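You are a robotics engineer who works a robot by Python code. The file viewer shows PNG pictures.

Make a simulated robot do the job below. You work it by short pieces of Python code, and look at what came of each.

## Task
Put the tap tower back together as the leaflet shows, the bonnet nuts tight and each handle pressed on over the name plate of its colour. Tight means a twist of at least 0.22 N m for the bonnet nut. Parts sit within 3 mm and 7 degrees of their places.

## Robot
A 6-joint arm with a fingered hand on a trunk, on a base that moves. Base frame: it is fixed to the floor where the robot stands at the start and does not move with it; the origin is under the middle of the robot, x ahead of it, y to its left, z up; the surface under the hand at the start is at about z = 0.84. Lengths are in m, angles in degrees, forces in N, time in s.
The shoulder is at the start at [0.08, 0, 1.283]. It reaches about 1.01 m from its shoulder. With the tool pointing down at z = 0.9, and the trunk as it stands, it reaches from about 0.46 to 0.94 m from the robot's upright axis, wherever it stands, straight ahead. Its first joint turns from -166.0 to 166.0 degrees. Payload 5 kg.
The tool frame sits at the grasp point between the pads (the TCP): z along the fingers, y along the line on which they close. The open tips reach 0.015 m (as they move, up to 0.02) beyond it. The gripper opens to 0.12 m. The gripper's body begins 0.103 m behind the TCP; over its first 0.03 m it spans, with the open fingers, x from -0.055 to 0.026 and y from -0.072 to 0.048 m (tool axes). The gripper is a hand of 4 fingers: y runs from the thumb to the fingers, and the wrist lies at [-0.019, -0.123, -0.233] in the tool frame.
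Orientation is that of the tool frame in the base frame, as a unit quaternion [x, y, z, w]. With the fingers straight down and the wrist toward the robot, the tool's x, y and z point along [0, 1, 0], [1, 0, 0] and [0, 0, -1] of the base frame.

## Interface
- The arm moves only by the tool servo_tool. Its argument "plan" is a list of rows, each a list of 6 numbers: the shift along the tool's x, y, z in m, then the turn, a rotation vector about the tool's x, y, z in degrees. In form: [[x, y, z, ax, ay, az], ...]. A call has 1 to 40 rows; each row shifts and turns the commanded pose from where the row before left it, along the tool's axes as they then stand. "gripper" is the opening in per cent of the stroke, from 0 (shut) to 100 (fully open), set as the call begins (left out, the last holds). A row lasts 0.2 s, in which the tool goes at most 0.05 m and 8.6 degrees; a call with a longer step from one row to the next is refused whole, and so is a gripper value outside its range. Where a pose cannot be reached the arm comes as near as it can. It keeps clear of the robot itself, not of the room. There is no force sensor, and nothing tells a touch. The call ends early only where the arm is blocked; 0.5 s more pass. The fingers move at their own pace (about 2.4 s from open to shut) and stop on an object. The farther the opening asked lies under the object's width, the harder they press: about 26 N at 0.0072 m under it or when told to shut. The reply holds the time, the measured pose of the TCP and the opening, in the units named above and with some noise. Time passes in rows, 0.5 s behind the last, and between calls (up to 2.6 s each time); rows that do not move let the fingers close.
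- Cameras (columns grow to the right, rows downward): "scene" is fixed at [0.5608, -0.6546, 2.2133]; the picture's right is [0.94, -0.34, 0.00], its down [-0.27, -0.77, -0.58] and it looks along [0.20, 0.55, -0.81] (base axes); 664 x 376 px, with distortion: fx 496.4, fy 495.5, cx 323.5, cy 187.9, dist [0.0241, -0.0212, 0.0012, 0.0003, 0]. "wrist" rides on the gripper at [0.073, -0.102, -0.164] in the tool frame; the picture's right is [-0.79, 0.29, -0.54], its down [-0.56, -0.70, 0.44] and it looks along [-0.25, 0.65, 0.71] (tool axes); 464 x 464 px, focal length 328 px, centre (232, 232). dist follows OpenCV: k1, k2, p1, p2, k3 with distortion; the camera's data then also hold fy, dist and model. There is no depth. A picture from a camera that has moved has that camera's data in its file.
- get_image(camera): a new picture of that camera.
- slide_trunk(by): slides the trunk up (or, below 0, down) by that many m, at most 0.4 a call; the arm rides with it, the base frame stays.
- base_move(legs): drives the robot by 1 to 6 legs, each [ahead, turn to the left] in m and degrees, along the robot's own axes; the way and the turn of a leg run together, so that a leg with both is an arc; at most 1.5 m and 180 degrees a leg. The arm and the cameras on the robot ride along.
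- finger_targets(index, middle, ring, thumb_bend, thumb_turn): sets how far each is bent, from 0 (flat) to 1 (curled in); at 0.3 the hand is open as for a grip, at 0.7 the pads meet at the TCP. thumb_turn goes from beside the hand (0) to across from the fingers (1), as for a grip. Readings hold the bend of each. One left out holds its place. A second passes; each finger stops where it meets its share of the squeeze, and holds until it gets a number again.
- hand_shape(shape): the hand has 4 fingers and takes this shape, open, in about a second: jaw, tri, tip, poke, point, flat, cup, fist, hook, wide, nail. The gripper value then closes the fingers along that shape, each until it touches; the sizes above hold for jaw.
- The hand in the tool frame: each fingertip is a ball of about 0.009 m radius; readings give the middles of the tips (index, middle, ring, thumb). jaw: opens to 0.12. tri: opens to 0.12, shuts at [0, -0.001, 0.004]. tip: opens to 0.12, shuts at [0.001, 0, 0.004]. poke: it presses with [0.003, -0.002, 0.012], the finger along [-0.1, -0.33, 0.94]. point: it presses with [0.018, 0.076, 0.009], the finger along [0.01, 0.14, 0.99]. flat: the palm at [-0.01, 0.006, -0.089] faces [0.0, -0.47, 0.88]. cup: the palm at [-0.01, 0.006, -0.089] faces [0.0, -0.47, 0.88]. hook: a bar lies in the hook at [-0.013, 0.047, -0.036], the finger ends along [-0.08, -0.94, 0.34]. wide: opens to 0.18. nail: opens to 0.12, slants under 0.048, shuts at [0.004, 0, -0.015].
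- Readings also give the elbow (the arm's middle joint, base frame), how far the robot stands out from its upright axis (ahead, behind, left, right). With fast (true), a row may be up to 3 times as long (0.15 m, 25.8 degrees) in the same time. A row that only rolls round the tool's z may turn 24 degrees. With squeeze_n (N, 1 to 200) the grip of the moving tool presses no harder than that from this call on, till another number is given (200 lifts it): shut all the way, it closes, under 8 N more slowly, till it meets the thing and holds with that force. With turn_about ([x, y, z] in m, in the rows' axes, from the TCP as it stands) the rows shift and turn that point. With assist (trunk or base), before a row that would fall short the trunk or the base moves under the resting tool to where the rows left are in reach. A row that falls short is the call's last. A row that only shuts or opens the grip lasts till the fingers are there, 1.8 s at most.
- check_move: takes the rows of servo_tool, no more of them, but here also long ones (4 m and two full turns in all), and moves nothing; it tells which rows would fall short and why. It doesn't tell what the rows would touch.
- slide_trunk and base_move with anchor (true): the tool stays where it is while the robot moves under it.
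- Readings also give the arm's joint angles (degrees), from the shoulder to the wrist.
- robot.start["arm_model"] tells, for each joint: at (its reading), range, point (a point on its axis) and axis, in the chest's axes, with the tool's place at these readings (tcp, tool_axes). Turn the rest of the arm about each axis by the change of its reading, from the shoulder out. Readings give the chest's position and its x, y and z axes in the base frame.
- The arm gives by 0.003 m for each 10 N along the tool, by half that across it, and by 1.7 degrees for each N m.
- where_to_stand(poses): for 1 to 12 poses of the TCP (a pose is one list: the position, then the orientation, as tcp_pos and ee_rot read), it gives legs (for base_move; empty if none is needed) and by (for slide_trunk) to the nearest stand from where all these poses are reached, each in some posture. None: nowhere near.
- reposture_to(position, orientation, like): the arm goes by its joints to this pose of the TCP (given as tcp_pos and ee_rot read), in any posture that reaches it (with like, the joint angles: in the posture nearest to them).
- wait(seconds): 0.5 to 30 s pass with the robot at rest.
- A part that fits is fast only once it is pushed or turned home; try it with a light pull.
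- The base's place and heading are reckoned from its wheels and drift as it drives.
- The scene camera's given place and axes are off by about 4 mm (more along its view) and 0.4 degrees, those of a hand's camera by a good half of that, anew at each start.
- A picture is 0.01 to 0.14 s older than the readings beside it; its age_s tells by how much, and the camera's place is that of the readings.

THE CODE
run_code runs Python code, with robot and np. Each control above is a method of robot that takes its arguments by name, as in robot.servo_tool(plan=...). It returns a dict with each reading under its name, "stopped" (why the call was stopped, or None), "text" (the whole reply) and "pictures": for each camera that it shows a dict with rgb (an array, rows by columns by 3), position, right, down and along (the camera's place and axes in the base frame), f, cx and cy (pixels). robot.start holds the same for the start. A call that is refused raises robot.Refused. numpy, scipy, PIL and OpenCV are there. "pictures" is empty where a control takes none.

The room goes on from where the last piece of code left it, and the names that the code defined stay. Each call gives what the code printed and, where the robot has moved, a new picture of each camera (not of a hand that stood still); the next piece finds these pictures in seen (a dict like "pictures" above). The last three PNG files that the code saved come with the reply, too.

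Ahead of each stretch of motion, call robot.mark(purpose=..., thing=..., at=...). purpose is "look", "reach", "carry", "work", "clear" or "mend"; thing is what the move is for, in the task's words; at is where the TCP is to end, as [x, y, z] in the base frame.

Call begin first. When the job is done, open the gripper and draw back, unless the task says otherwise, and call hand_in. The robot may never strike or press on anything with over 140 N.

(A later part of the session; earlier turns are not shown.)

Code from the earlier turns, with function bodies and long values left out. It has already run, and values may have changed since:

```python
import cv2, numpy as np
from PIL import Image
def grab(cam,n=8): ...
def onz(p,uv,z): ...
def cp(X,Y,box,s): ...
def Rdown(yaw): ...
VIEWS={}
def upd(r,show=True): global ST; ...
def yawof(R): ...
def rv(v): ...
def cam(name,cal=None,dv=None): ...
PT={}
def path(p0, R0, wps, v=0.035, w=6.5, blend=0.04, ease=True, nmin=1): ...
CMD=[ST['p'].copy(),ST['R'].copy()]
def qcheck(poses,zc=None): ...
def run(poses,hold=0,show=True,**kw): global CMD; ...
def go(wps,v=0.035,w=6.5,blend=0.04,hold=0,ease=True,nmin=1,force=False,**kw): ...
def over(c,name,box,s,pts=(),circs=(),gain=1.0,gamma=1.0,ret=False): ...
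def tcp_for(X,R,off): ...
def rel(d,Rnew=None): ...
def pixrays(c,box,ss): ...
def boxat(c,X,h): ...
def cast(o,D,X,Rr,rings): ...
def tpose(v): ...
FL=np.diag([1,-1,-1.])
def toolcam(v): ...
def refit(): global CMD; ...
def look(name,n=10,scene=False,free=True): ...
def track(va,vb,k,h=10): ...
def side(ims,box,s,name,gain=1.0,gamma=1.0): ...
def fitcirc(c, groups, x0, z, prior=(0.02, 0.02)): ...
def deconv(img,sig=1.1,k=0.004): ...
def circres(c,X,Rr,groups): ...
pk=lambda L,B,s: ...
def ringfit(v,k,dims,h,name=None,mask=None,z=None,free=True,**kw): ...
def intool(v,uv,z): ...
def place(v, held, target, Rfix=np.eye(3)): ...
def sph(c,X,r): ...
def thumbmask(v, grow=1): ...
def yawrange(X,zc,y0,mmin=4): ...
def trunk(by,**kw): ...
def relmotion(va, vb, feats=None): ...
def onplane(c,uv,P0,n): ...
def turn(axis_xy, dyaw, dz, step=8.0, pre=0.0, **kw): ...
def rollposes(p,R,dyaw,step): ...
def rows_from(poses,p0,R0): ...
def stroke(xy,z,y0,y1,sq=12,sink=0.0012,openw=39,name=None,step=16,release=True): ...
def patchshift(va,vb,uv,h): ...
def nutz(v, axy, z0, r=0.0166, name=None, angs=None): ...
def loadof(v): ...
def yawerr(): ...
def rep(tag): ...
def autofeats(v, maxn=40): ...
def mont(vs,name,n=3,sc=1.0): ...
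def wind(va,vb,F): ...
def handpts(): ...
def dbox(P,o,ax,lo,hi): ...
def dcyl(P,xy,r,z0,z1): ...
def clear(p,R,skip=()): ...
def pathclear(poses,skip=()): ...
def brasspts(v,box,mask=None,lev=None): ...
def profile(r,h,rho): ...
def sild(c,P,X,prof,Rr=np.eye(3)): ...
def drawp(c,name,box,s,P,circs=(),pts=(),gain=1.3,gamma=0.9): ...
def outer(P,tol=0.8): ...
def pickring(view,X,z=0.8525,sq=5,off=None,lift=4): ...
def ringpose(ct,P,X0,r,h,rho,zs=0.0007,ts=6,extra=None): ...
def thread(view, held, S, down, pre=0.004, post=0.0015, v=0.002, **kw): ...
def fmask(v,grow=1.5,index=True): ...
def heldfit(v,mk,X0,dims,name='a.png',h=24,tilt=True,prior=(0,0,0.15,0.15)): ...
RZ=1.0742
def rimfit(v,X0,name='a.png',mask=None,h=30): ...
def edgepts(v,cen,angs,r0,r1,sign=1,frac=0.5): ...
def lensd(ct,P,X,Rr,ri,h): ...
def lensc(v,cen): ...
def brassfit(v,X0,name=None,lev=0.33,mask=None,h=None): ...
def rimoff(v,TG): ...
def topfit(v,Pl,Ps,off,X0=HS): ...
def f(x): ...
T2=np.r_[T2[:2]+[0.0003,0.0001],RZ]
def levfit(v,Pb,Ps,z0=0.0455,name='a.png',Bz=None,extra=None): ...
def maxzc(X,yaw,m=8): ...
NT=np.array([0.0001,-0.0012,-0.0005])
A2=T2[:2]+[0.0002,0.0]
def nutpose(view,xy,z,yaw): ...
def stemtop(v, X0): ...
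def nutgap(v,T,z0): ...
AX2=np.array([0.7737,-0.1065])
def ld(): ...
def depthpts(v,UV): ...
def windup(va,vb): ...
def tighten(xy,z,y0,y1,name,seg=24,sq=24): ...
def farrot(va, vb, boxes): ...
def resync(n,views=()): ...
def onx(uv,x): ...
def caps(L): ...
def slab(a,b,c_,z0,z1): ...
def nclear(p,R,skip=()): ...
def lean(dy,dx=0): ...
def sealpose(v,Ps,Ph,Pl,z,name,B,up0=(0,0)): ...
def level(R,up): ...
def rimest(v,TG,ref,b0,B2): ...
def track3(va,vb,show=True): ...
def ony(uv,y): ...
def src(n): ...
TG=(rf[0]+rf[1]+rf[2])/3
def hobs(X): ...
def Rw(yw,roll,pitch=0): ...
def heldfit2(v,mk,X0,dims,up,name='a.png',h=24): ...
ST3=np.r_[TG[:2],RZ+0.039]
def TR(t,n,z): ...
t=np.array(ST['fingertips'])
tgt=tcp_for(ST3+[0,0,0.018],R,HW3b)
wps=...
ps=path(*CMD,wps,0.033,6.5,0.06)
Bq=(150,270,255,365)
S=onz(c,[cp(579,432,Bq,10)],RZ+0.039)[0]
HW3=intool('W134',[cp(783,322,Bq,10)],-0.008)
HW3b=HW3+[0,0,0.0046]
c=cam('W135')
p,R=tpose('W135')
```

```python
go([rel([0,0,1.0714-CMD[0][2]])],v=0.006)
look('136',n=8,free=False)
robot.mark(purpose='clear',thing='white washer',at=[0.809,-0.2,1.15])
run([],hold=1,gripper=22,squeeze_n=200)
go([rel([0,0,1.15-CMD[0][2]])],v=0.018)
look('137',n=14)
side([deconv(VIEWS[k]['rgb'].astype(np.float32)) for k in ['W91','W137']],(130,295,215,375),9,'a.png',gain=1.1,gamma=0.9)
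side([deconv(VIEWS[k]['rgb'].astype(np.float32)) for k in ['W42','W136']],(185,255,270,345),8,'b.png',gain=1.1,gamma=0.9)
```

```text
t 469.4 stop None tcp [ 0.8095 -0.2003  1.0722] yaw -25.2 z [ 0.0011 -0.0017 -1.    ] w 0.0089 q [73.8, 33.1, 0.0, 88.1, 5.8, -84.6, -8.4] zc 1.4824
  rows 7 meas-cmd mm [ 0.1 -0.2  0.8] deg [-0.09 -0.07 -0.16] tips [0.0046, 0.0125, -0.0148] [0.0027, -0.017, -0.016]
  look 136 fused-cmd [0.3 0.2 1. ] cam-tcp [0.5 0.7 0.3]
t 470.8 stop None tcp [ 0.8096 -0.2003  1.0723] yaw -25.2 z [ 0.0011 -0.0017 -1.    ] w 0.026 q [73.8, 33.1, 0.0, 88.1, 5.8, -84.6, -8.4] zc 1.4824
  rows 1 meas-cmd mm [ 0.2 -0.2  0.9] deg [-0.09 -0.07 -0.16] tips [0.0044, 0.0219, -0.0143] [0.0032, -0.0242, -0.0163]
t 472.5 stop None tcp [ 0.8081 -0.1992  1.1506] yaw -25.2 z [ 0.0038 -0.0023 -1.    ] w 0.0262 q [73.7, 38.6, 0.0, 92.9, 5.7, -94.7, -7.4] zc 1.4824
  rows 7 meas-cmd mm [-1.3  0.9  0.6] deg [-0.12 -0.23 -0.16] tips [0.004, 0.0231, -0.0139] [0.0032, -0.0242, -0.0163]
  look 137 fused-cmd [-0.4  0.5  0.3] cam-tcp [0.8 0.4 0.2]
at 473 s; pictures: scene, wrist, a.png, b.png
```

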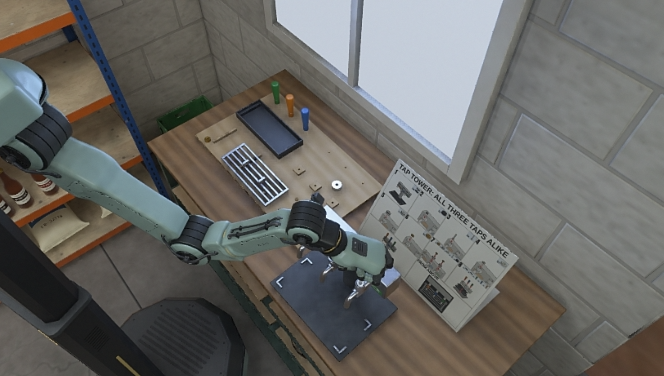

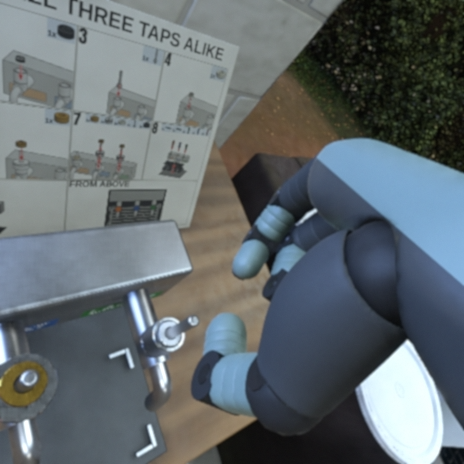

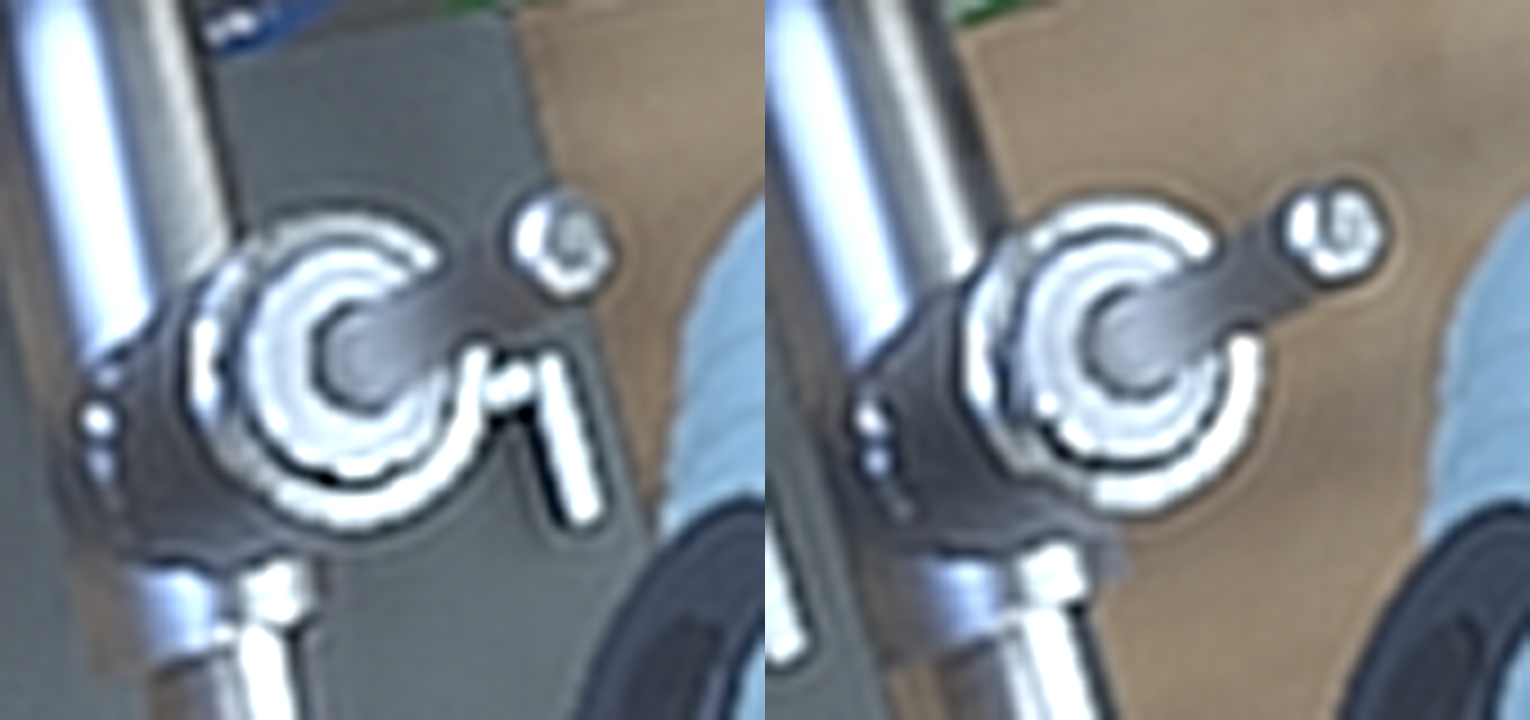

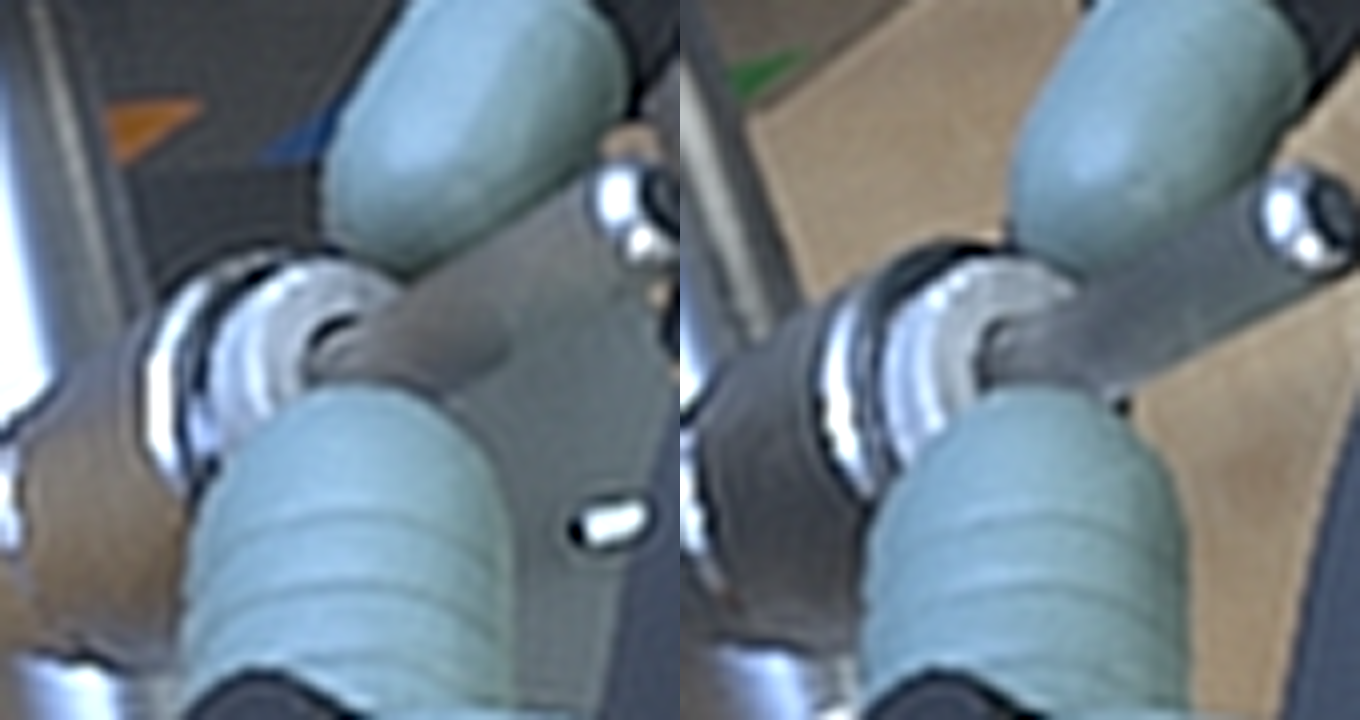

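```python
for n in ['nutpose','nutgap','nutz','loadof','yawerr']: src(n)
ks=list(VIEWS.keys()); i0=ks.index('W91'); i1=ks.index('W108') if 'W108' in ks else i0+45
for k in ks[i0:i1]:
    if k[0]=='W':
        s=VIEWS[k]['st']; print(k,s['t'],s['shape'],np.round(s['tcp_pos'],4),'cmd',np.round(VIEWS[k]['cmd'][0],4),round(yawof(s['R']),1),s['R'][:2,2].round(3),s['grip_width'],s['fingertips'][0],s['fingertips'][1],s['fingertips'][3])
print(NT,A2,AX2,T2,[k for k in PT if 'nut' in k],PT['nutC'])
```

```text
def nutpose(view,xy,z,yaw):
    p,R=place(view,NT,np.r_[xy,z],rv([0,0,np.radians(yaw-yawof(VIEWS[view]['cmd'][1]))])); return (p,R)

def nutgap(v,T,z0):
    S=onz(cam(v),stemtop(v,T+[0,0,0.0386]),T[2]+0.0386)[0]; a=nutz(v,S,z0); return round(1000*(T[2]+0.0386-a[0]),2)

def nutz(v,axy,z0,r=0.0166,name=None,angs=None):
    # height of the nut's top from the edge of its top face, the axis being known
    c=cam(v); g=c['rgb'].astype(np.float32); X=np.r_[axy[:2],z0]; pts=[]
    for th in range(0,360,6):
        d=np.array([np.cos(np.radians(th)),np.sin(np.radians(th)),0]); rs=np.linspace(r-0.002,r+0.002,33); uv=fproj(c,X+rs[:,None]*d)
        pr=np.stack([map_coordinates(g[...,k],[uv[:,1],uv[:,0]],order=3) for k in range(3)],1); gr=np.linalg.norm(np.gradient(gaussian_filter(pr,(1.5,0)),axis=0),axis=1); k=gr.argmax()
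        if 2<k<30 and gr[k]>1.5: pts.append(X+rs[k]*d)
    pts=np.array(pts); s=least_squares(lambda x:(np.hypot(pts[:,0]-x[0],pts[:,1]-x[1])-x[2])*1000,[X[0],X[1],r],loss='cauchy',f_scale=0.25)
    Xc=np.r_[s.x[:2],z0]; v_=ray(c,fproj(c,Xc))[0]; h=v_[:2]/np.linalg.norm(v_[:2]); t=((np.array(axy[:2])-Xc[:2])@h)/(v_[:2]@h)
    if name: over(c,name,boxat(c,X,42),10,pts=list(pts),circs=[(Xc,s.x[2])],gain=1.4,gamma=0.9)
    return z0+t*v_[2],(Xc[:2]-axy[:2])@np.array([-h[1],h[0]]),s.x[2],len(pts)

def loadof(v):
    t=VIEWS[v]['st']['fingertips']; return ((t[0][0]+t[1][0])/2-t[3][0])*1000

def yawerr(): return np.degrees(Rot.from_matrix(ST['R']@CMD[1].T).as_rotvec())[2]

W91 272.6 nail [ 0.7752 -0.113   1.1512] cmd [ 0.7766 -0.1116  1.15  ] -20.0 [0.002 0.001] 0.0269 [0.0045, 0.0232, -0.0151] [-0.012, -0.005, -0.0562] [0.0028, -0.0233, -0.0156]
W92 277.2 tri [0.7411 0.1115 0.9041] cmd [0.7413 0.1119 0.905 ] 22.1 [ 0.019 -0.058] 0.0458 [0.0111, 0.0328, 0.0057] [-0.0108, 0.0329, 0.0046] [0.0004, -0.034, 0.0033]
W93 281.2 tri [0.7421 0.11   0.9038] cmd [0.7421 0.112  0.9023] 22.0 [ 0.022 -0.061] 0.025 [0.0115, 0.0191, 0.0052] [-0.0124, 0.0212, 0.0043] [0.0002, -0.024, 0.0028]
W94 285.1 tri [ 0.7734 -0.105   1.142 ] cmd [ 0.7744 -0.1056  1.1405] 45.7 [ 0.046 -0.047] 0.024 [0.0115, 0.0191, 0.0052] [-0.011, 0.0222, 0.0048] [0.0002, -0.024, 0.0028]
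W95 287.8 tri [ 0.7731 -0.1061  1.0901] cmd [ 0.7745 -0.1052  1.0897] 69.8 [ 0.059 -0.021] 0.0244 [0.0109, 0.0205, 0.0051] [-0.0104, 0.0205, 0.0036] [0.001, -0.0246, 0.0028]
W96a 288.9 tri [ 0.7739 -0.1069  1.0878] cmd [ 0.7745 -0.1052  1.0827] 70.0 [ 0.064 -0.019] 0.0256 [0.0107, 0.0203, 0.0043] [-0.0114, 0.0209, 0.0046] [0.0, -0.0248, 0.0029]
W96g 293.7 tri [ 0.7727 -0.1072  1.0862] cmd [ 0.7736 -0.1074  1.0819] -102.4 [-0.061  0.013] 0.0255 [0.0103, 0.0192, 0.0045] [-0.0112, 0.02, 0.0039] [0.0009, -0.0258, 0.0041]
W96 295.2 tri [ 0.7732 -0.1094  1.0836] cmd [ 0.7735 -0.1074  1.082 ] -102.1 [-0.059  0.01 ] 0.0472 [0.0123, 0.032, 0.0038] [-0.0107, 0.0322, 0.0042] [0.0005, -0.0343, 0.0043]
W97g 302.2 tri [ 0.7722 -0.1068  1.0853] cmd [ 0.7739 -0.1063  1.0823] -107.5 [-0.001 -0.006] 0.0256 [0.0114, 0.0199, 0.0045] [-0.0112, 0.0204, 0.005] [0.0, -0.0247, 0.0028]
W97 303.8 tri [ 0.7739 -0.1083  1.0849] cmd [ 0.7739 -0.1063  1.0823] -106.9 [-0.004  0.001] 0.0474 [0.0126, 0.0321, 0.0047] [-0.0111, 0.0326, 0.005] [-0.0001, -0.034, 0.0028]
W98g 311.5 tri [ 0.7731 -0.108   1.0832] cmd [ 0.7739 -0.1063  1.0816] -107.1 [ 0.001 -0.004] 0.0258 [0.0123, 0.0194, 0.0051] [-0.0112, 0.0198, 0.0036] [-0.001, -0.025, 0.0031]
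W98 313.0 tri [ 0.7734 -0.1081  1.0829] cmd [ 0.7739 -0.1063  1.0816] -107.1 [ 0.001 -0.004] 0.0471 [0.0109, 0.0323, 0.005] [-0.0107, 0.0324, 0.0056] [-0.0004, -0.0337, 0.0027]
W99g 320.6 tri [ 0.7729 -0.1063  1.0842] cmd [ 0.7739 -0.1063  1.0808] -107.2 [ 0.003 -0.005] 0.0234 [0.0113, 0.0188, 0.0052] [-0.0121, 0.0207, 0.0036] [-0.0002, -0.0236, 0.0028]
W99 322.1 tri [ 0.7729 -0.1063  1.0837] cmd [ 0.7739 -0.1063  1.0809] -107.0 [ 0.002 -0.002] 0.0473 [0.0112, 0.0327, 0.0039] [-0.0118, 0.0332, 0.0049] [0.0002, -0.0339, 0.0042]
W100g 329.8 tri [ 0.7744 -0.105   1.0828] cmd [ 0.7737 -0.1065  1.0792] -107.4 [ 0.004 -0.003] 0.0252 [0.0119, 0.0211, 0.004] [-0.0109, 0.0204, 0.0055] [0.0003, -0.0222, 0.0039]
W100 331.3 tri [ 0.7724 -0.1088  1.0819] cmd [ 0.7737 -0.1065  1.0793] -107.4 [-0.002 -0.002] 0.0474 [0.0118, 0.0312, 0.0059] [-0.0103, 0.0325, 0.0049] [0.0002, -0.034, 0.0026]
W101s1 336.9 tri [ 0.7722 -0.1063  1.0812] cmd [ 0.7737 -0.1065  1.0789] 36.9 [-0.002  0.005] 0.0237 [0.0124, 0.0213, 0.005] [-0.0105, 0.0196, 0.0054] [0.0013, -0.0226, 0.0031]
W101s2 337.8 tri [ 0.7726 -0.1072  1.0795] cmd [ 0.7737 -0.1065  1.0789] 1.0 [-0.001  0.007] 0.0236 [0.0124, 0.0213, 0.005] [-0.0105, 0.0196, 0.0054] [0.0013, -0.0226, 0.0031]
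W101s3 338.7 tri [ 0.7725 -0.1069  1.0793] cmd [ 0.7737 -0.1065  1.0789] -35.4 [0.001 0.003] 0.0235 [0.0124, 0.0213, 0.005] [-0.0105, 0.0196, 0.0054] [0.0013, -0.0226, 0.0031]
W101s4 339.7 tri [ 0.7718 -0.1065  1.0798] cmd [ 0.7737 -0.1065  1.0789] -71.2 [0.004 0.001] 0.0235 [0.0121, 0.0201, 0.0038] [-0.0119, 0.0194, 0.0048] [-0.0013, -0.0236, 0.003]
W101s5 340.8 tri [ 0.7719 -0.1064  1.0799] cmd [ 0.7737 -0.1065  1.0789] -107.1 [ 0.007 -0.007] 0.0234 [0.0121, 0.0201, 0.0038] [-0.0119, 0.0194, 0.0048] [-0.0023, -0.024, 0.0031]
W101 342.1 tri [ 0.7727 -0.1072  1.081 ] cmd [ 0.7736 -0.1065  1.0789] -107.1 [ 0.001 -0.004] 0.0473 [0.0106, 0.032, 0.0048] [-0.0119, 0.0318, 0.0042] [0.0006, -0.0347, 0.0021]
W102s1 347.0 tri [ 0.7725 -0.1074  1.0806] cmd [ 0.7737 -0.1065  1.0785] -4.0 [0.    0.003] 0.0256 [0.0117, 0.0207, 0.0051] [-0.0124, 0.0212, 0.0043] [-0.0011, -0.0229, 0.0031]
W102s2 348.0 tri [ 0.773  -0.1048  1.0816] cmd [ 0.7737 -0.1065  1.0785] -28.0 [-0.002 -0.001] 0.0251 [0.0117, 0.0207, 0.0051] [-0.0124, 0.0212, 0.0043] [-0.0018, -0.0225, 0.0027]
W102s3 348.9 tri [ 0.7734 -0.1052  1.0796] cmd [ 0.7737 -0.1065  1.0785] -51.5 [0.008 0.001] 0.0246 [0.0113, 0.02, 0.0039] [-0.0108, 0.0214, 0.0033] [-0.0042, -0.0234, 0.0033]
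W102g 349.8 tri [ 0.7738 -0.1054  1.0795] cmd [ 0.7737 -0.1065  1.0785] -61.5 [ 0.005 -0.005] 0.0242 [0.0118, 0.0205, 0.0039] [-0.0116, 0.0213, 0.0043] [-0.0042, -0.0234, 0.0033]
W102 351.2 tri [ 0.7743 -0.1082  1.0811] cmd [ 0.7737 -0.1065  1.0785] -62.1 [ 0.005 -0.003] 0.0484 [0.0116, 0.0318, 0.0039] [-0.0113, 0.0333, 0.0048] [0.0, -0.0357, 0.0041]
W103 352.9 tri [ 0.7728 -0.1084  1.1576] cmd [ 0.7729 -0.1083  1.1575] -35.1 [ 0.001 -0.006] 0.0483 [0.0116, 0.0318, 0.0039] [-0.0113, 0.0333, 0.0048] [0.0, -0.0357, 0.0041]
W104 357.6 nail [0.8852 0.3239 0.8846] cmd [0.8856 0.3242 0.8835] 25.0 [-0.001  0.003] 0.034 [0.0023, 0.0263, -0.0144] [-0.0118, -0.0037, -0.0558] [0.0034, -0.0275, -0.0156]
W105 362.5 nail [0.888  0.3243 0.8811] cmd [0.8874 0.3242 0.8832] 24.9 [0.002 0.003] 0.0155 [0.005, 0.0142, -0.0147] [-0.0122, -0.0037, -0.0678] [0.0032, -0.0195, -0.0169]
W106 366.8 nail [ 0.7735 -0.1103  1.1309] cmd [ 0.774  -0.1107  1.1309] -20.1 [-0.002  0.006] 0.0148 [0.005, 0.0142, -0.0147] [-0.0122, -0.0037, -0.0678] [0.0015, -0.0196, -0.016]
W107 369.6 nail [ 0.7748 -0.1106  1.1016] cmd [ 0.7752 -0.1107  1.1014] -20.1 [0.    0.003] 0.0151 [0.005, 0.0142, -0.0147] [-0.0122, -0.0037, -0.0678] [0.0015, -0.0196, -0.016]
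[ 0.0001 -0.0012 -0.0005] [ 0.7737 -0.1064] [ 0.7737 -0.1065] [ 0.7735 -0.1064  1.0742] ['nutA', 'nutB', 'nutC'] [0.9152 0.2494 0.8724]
at 473 s; pictures: none, as the robot has not moved
```

```python
XN=PT['nutC'].copy(); R=Rdown(20); ph=tcp_for(np.r_[XN[:2],0.905],R,np.r_[NT[:2],0])
wps=[(np.array([0.822,-0.11,1.165]),Rdown(-15)),(np.array([0.88,0.16,1.13]),Rdown(10)),(ph+[0,-0.004,0.07],Rdown(19)),(ph,R)]
ps=path(*CMD,wps,0.042,7,0.06)
print(len(ps),qcheck(ps)[0].min(),pathclear(ps))
assert qcheck(ps)[0].min()>5
robot.mark(purpose='reach',thing='bonnet nut',at=[float(ph[0]),float(ph[1]),0.872])
upd(robot.hand_shape(shape='tri'))
run(ps,gripper=40,squeeze_n=200)
look('138',n=14)
c=cam('W138')
over(dict(c,rgb=deconv(c['rgb'].astype(np.float32))),'a.png',boxat(c,XN,55),9,gain=1.1,gamma=0.9,circs=[(XN,0.0166),(XN,0.0045)])
```

```text
17 15 ('stem3', np.float64(0.037))
t 473.4 stop None tcp [ 0.808  -0.1993  1.1503] yaw -25.2 z [ 0.0011 -0.0017 -1.    ] w 0.1082 q [73.8, 38.6, 0.0, 92.8, 5.8, -94.7, -7.4] zc 1.4824
t 477.3 stop None tcp [0.9157 0.2496 0.9054] yaw 20.0 z [-0.0039 -0.0021 -1.    ] w 0.0482 q [35.8, 30.8, 0.0, 63.3, 11.6, -59.1, -19.6] zc 1.4817
  rows 17 meas-cmd mm [-0.7 -0.1  0.4] deg [-0.12  0.23 -0.05] tips [0.0113, 0.032, 0.005] [0.0, -0.0347, 0.0032]
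  look 138 fused-cmd [-0.3  0.2 -0.1] cam-tcp [ 0.2  1.  -1.3]
at 477 s; pictures: scene, wrist, a.png
```

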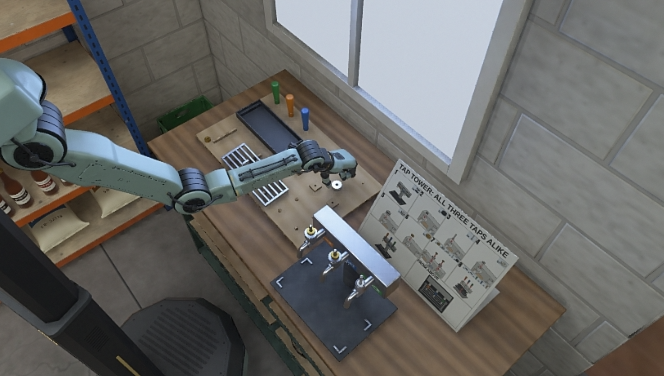

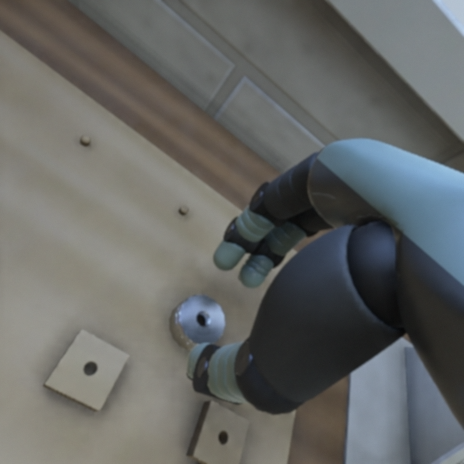

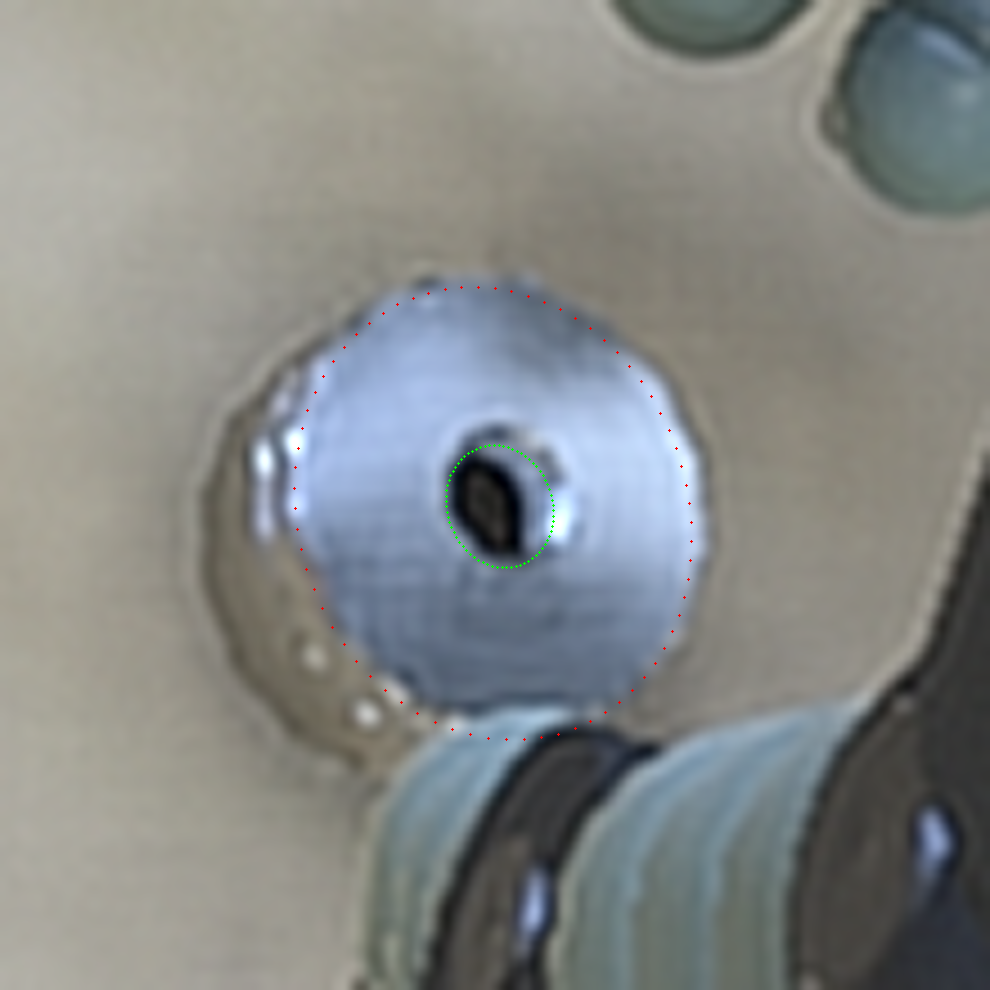

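```python
bx=boxat(c,XN,55); XN1=onz(c,[cp(507,501,bx,9)],0.8724)[0]; print(XN1-XN)
a=place('W138',NT,np.r_[XN1[:2],0.8724])
go([(a[0]+[0,0,0.015],a[1]),a],v=0.009,blend=0.005)
run([],hold=1,gripper=0,squeeze_n=12)
robot.mark(purpose='carry',thing='bonnet nut',at=[0.808,-0.195,1.087])
go([rel([0,0,0.032])],v=0.008,ease=False)
look('139',n=14)
side([deconv(VIEWS[k]['rgb'].astype(np.float32)) for k in ['W93','W139']],(180,245,280,345),8,'a.png',gain=1.1,gamma=0.9)
print(ST['fingertips'])
```

```text
[ 0.0007 -0.0001 -0.    ]
t 478.7 stop None tcp [0.9176 0.2479 0.8741] yaw 19.8 z [-0.0023 -0.0033 -1.    ] w 0.0482 q [35.9, 31.6, 0.0, 56.5, 12.5, -53.2, -21.2] zc 1.4817
  rows 6 meas-cmd mm [ 0.2 -1.5  2.1] deg [-0.19  0.12 -0.21] tips [0.0113, 0.032, 0.005] [0.0, -0.0347, 0.0032]
t 480.4 stop None tcp [0.9175 0.2478 0.8737] yaw 19.8 z [ 0.0005 -0.0028 -1.    ] w 0.0278 q [35.9, 31.6, 0.0, 56.5, 12.5, -53.0, -21.2] zc 1.4817
  rows 1 meas-cmd mm [ 0.1 -1.6  1.7] deg [-0.16 -0.04 -0.21] tips [0.0109, 0.0224, 0.005] [0.001, -0.0252, 0.0029]
t 481.8 stop None tcp [0.9179 0.2497 0.9049] yaw 19.8 z [ 0.0005 -0.0028 -1.    ] w 0.0253 q [35.9, 31.0, 0.0, 63.1, 11.6, -58.8, -19.7] zc 1.4817
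  rows 5 meas-cmd mm [0.5 0.3 0.9] deg [-0.16 -0.04 -0.21] tips [0.0109, 0.0224, 0.005] [0.0, -0.024, 0.0029]
  look 139 fused-cmd [0.2 0.1 0.5] cam-tcp [-0.4 -0.3  0.3]
[[0.0109, 0.0224, 0.005], [-0.0117, 0.0189, 0.0048], [-0.0336, -0.0049, -0.0783], [0.0, -0.024, 0.0029]]
at 482 s; pictures: scene, wrist, a.png
```

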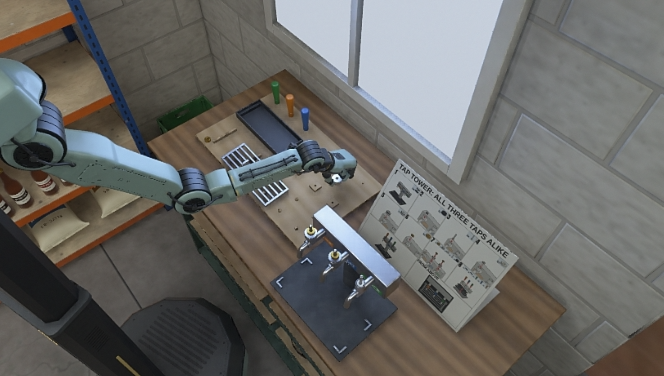

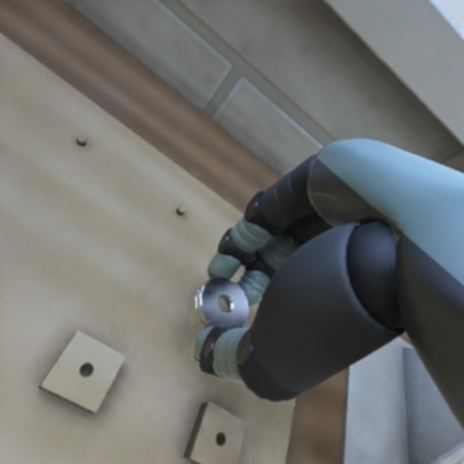

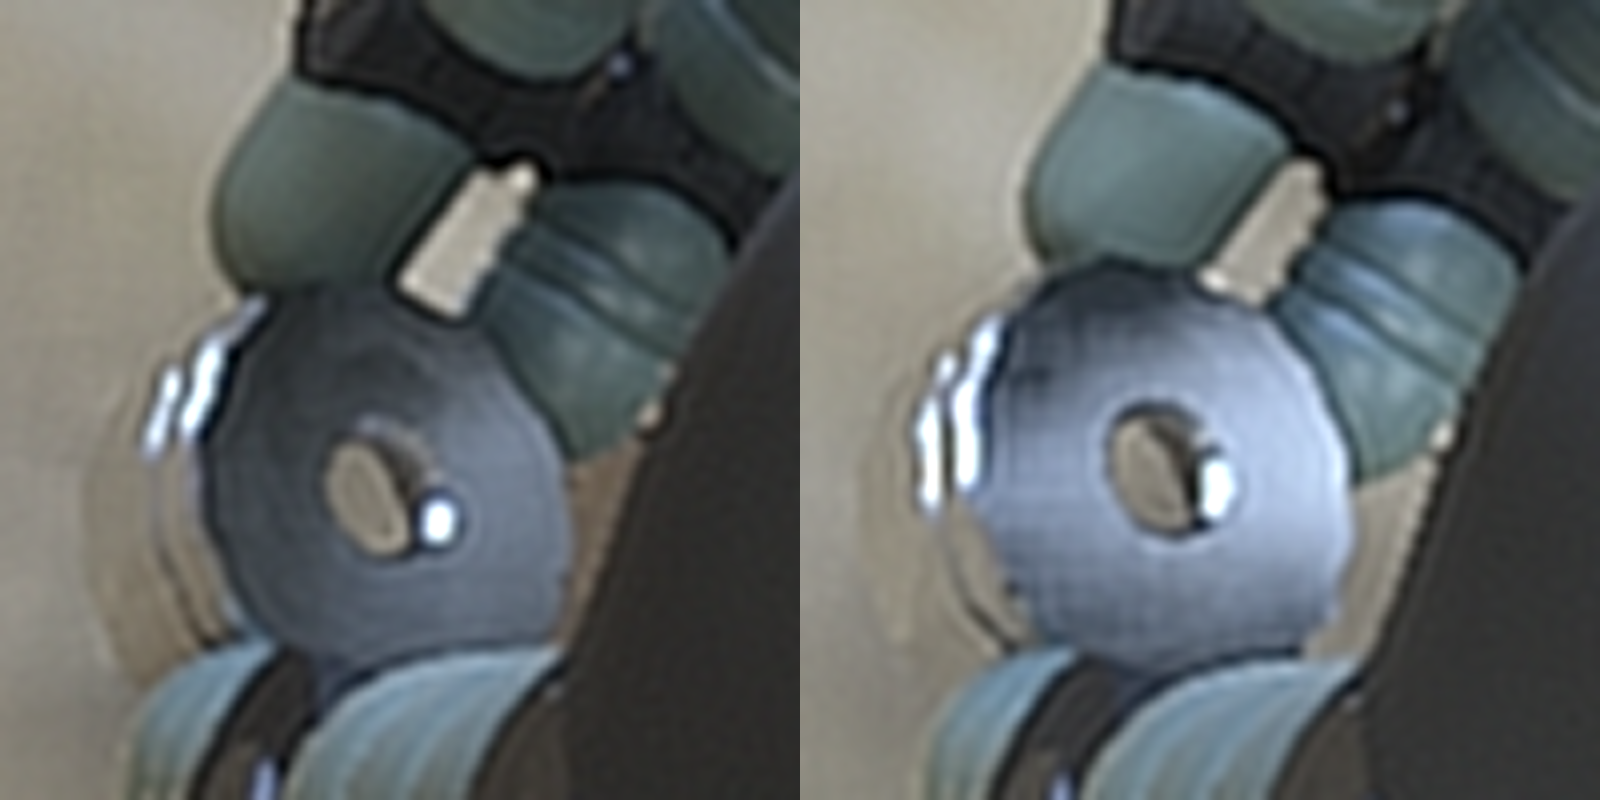

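```python
NT3=intool('W139',[(226.0,303.2)],0.0005); print(NT3,intool('W93',[(228.6,305.7)],-0.0005))
R=Rdown(62); tgt=tcp_for(np.r_[TG[:2],1.141],R,NT3)
wps=[(np.array([0.912,0.235,1.05]),Rdown(22)),(np.array([0.87,0.08,1.16]),Rdown(35)),(np.array([tgt[0]+0.006,tgt[1]+0.035,1.16]),Rdown(57)),(tgt,R)]
ps=path(*CMD,wps,0.036,7,0.06)
print(len(ps),qcheck(ps)[0],pathclear(ps,skip=('stem3',)))
assert qcheck(ps)[0].min()>5
run(ps)
look('140',n=14)
c=cam('W140'); p,R=tpose('W140')
over(dict(c,rgb=deconv(c['rgb'].astype(np.float32))),'a.png',(140,260,270,380),8,gain=1.1,gamma=0.9,circs=[(TG,0.0129),(ST3,0.004),(p+R@NT3,0.0166),(p+R@NT3,0.0053)])
```

```text
[0.0016 0.0003 0.0005] [-0.0001 -0.0008 -0.0005]
20 [54 51 45 40 35 30 26 22 18 14 12  9  8  6  5  4  4  4  5  6] ('stem2', np.float64(0.048))
Traceback (most recent call last):
  File "code226", line 6, in <module>
    assert qcheck(ps)[0].min()>5
           ^^^^^^^^^^^^^^^^^^^^^
AssertionError
at 482 s; pictures: none, as the robot has not moved
```

```python
R=Rdown(48); tgt=tcp_for(np.r_[TG[:2],1.141],R,NT3)
wps=[(np.array([0.912,0.235,1.05]),Rdown(21)),(np.array([0.87,0.08,1.156]),Rdown(28)),(np.array([tgt[0]+0.008,tgt[1]+0.035,1.154]),Rdown(44)),(tgt,R)]
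ps=path(*CMD,wps,0.036,7,0.06)
print(len(ps),qcheck(ps)[0],pathclear(ps,skip=('stem3',)))
assert qcheck(ps)[0].min()>4
run(ps)
look('140',n=14)
c=cam('W140'); p,R=tpose('W140')
over(dict(c,rgb=deconv(c['rgb'].astype(np.float32))),'a.png',(140,260,270,380),8,gain=1.1,gamma=0.9,circs=[(TG,0.0129),(ST3,0.004),(p+R@NT3,0.0166),(p+R@NT3,0.0053)])
```

```text
20 [54 51 45 40 35 31 27 23 19 16 13 12 10  9  9  8  7  7  8  8] ('stem2', np.float64(0.042))
t 486.3 stop None tcp [ 0.8091 -0.1971  1.1427] yaw 47.9 z [-0.0033 -0.003  -1.    ] w 0.0254 q [80.6, 56.3, 0.0, 55.1, 38.6, -106.7, -76.5] zc 1.4817
  rows 20 meas-cmd mm [ 0.  -0.9  1.2] deg [-0.17  0.19 -0.09] tips [0.0109, 0.0224, 0.005] [0.0, -0.024, 0.0029]
  look 140 fused-cmd [ 0.1 -0.5  0.2] cam-tcp [ 0.3 -0.4 -1.4]
at 486 s; pictures: scene, wrist, a.png
```

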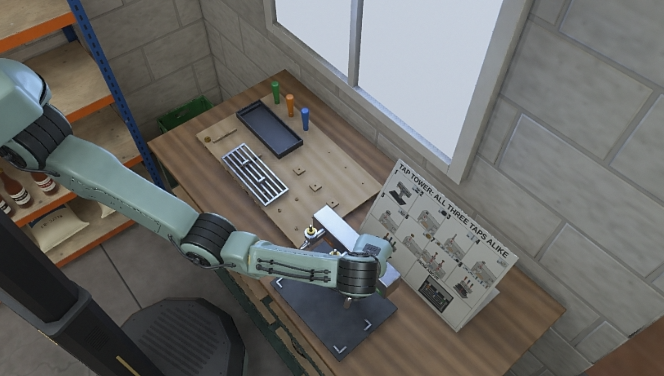

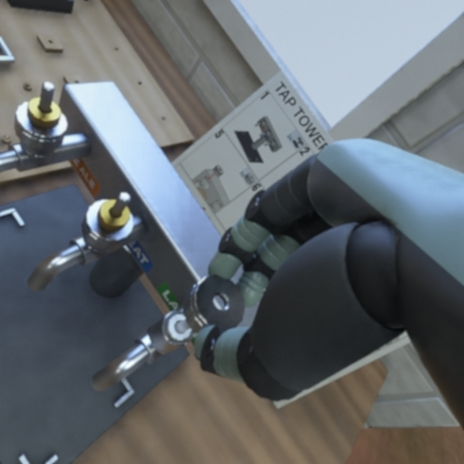

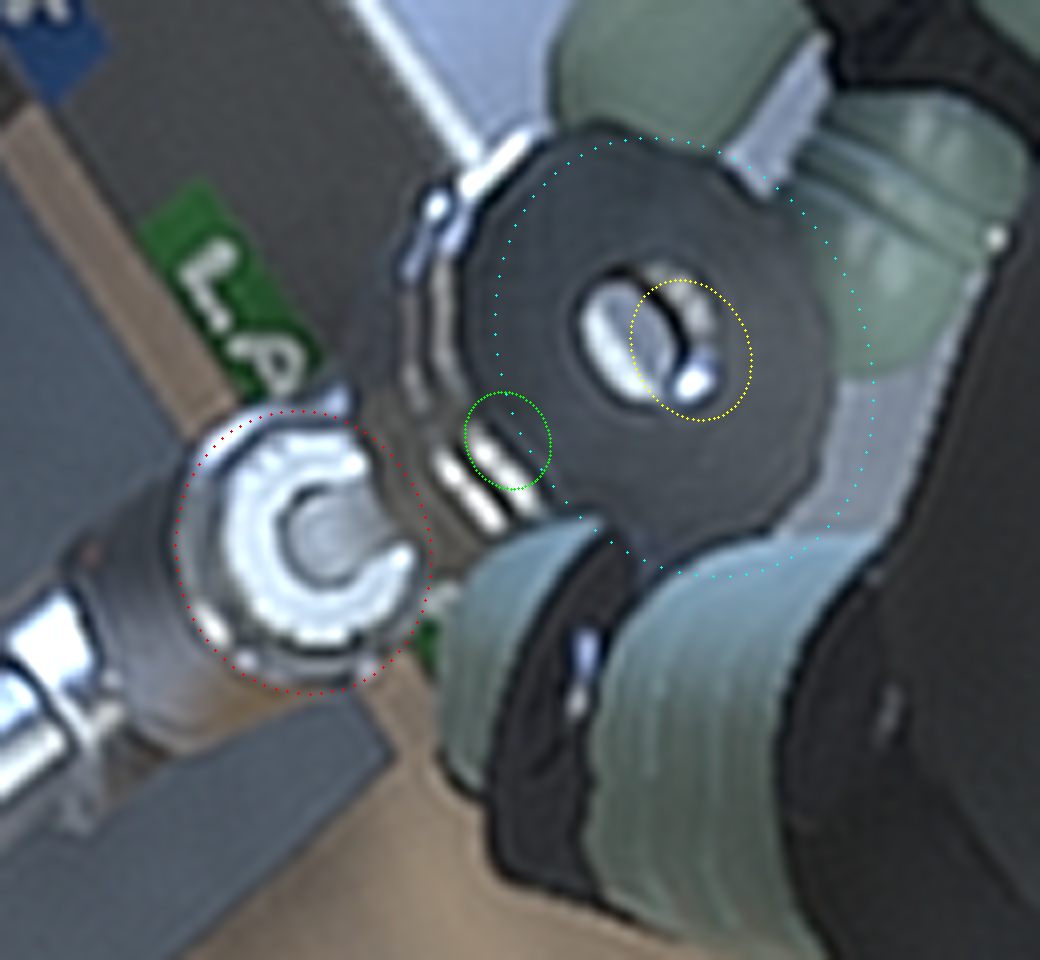

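```python
print(ST['fingertips'],ST['bend'])
Wb=grab('wrist',24); Bn_=(180,255,270,345)
ct=toolcam('W140'); ct=dict(ct,rgb=deconv(Wb['rgb'].astype(np.float32)))
NTb=intool('W140',[(220.6,301.3)],0.0005); print(NTb)
a1=over(ct,None,Bn_,9,gain=1.7,gamma=0.8,circs=[(FL@NTb,0.0166),(FL@NTb,0.0053),(FL@(NTb+[0,0,0.0156]),0.0166)],ret=True)
c0=dict(toolcam('W139'),rgb=deconv(VIEWS['W139']['rgb'].astype(np.float32)))
a0=over(c0,None,Bn_,9,gain=1.3,gamma=0.8,circs=[(FL@NT3,0.0166),(FL@NT3,0.0053),(FL@(NT3+[0,0,0.0156]),0.0166)],ret=True)
Image.fromarray(np.hstack([a0,a1])).save('a.png')
rf=rimfit('W140',TG,name='b.png')
```

```text
[[0.0109, 0.0224, 0.005], [-0.0113, 0.0176, 0.0041], [-0.0336, -0.0049, -0.0783], [0.0, -0.024, 0.0029]] [0.61, 0.65, 1.0, 0.61, 1.0]
[ 0.0053 -0.0006  0.0005]
   [0.37 0.78 0.  ] 13.19 37 0.24
   [-2.13  1.32  0.  ] 10.36 27 0.45
   [0.78 0.71 0.  ] 11.51 39 0.19
at 486 s; pictures: a.png, b.png
```

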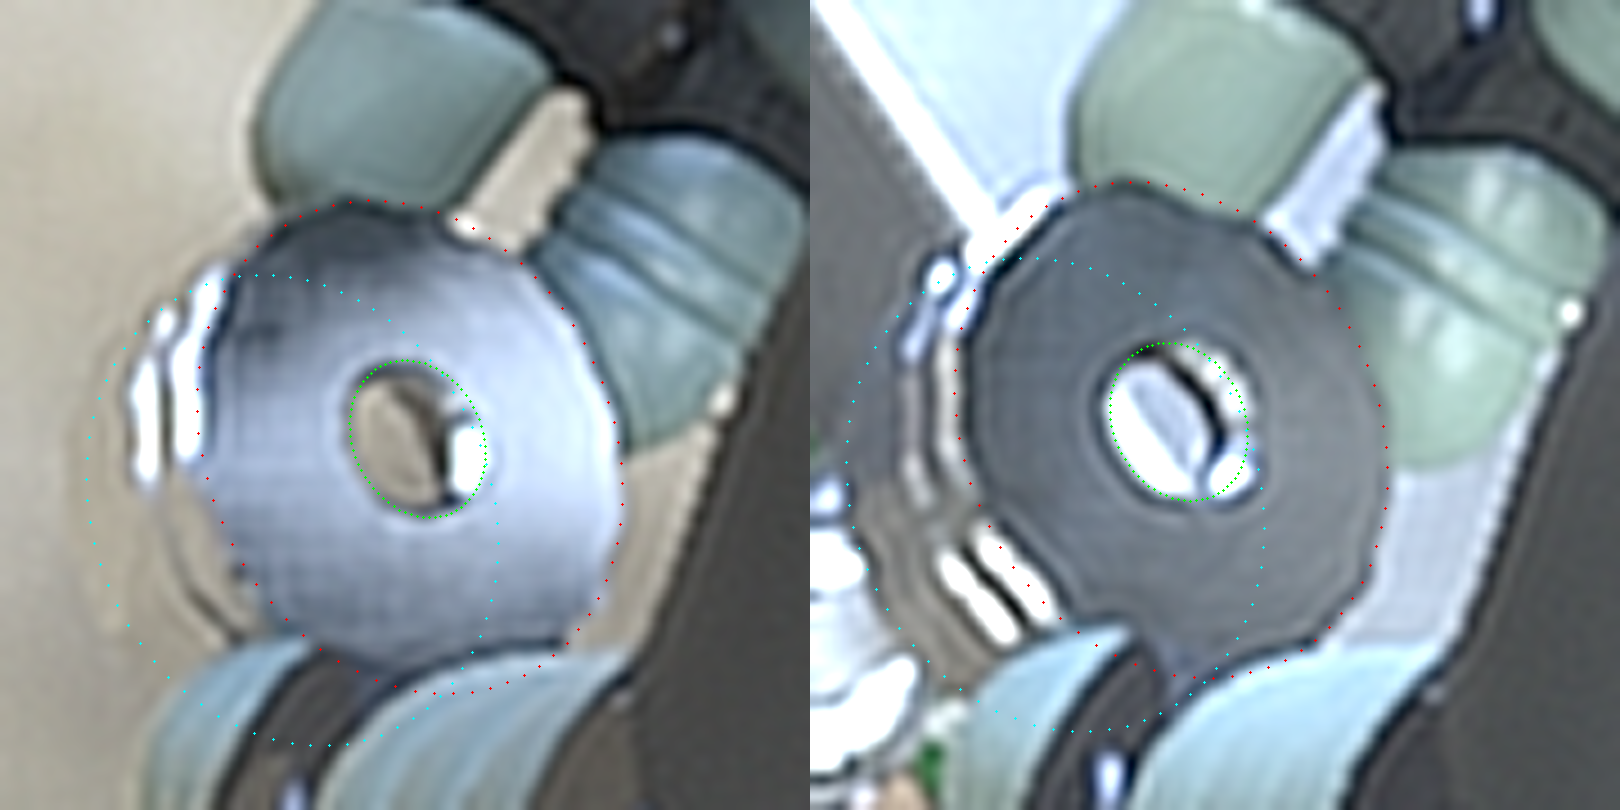

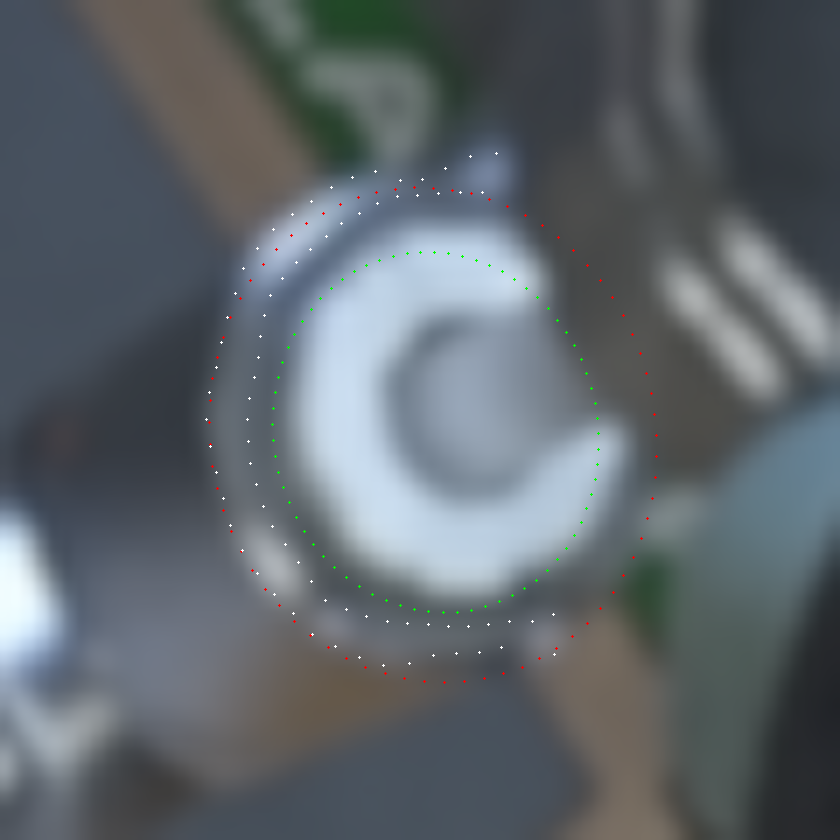

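```python
NT3=NTb; AX3=TG+[0.0005,0.0007,0]
p,R=place('W140',NT3,np.r_[AX3[:2],1.106])
ps=path(*CMD,[(p+[0,0,0.024],R),(p+[0,0,0.012],R)],0.008,6,0.003)[:-1]
ps+=path(*ps[-1],[(p,R)],0.004,6,0.002,ease=False)
run(ps)
look('141',n=12,free=False)
c=cam('W141'); p,R=tpose('W141')
over(dict(c,rgb=deconv(c['rgb'].astype(np.float32))),'a.png',(160,250,270,360),9,gain=1.3,gamma=0.85,circs=[(AX3,0.0129),(AX3+[0,0,0.039],0.004),(p+R@NT3,0.0166)]); print(ST['fingertips'])
```

```text
t 488.3 stop None tcp [ 0.8117 -0.1975  1.1076] yaw 47.9 z [-0.0033 -0.003  -1.    ] w 0.0268 q [80.3, 55.1, 0.0, 51.6, 37.8, -102.8, -79.3] zc 1.4817
  rows 8 meas-cmd mm [-1.1 -0.7  1.3] deg [-0.17  0.18 -0.09] tips [0.0119, 0.0233, 0.0052] [0.0006, -0.0246, 0.003]
  look 141 fused-cmd [-0.9 -0.2  0.8] cam-tcp [ 0.5  1.  -1. ]
[[0.0119, 0.0233, 0.0052], [-0.0113, 0.0176, 0.0041], [-0.0336, -0.0049, -0.0783], [0.0006, -0.0246, 0.003]]
at 488 s; pictures: scene, wrist, a.png
```

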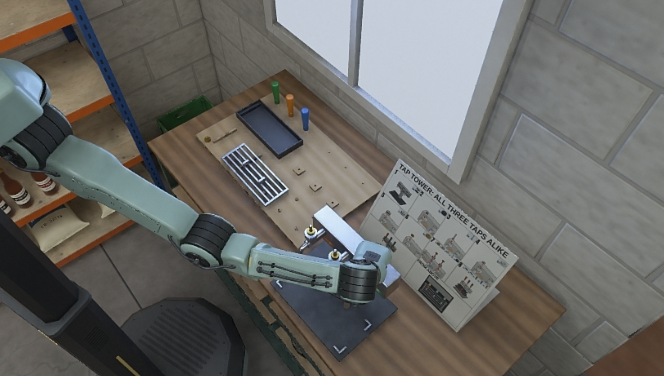

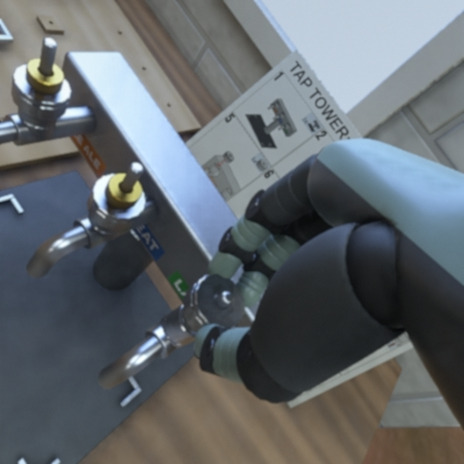

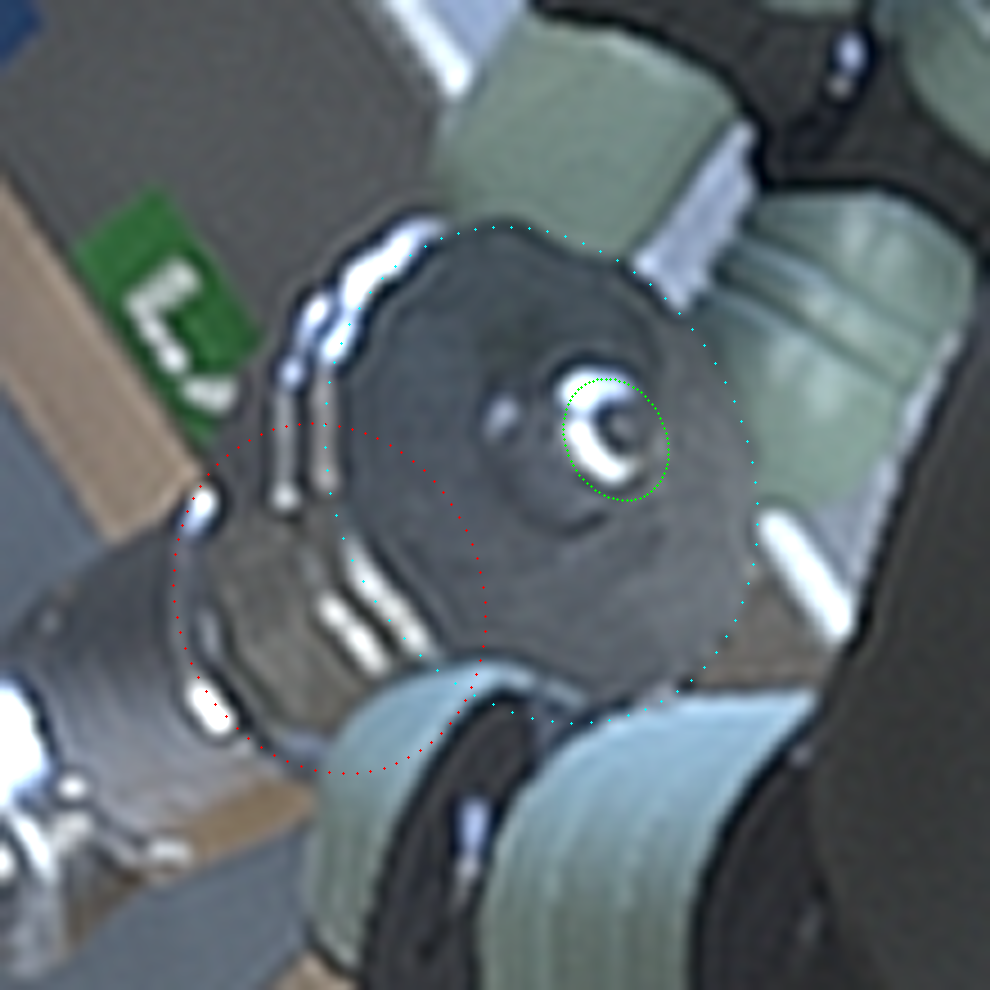

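```python
A=np.r_[AX3[:2],0]; p0,R0=CMD[0]+[0.0004,0.0002,0],CMD[1].copy()
def about(p,R,dy,z):
    Rz=rv([0,0,np.radians(dy)]); q=A+Rz@(p-A); q[2]=z; return (q,Rz@R)
ps=path(*CMD,[about(p0,R0,9,1.098),about(p0,R0,17,1.0905),about(p0,R0,18,1.0853)],0.004,5,0.002)
print(qcheck(ps)[0]); assert qcheck(ps)[0].min()>3
run(ps)
look('142',n=10,free=False); print(ST['fingertips'])
c=cam('W142'); p,R=tpose('W142')
over(dict(c,rgb=deconv(c['rgb'].astype(np.float32))),'a.png',(160,240,280,360),8,gain=1.3,gamma=0.85,circs=[(AX3,0.0129),(AX3+[0,0,0.039],0.004),(p+R@NT3,0.0166)])
print(yawrange(np.r_[AX3[:2],1.084],1.4817,-25))
```

```text
[12 12 12 12 13 15 16 16]
t 490.0 stop None tcp [ 0.813  -0.1964  1.0858] yaw 65.9 z [-0.0024 -0.0015 -1.    ] w 0.0276 q [79.3, 67.6, 0.0, 21.8, 35.7, -99.3, -103.5] zc 1.4816
  rows 8 meas-cmd mm [-0.7 -1.3  0.5] deg [-0.08  0.13 -0.13] tips [0.0115, 0.0223, 0.0043] [0.0001, -0.0247, 0.0031]
  look 142 fused-cmd [-0.3 -1.4  0.5] cam-tcp [ 0.8 -0.1 -0.1]
[[0.0115, 0.0223, 0.0043], [-0.0113, 0.0176, 0.0041], [-0.0336, -0.0049, -0.0783], [0.0001, -0.0247, 0.0031]]
[65, -120]
at 490 s; pictures: scene, wrist, a.png
```

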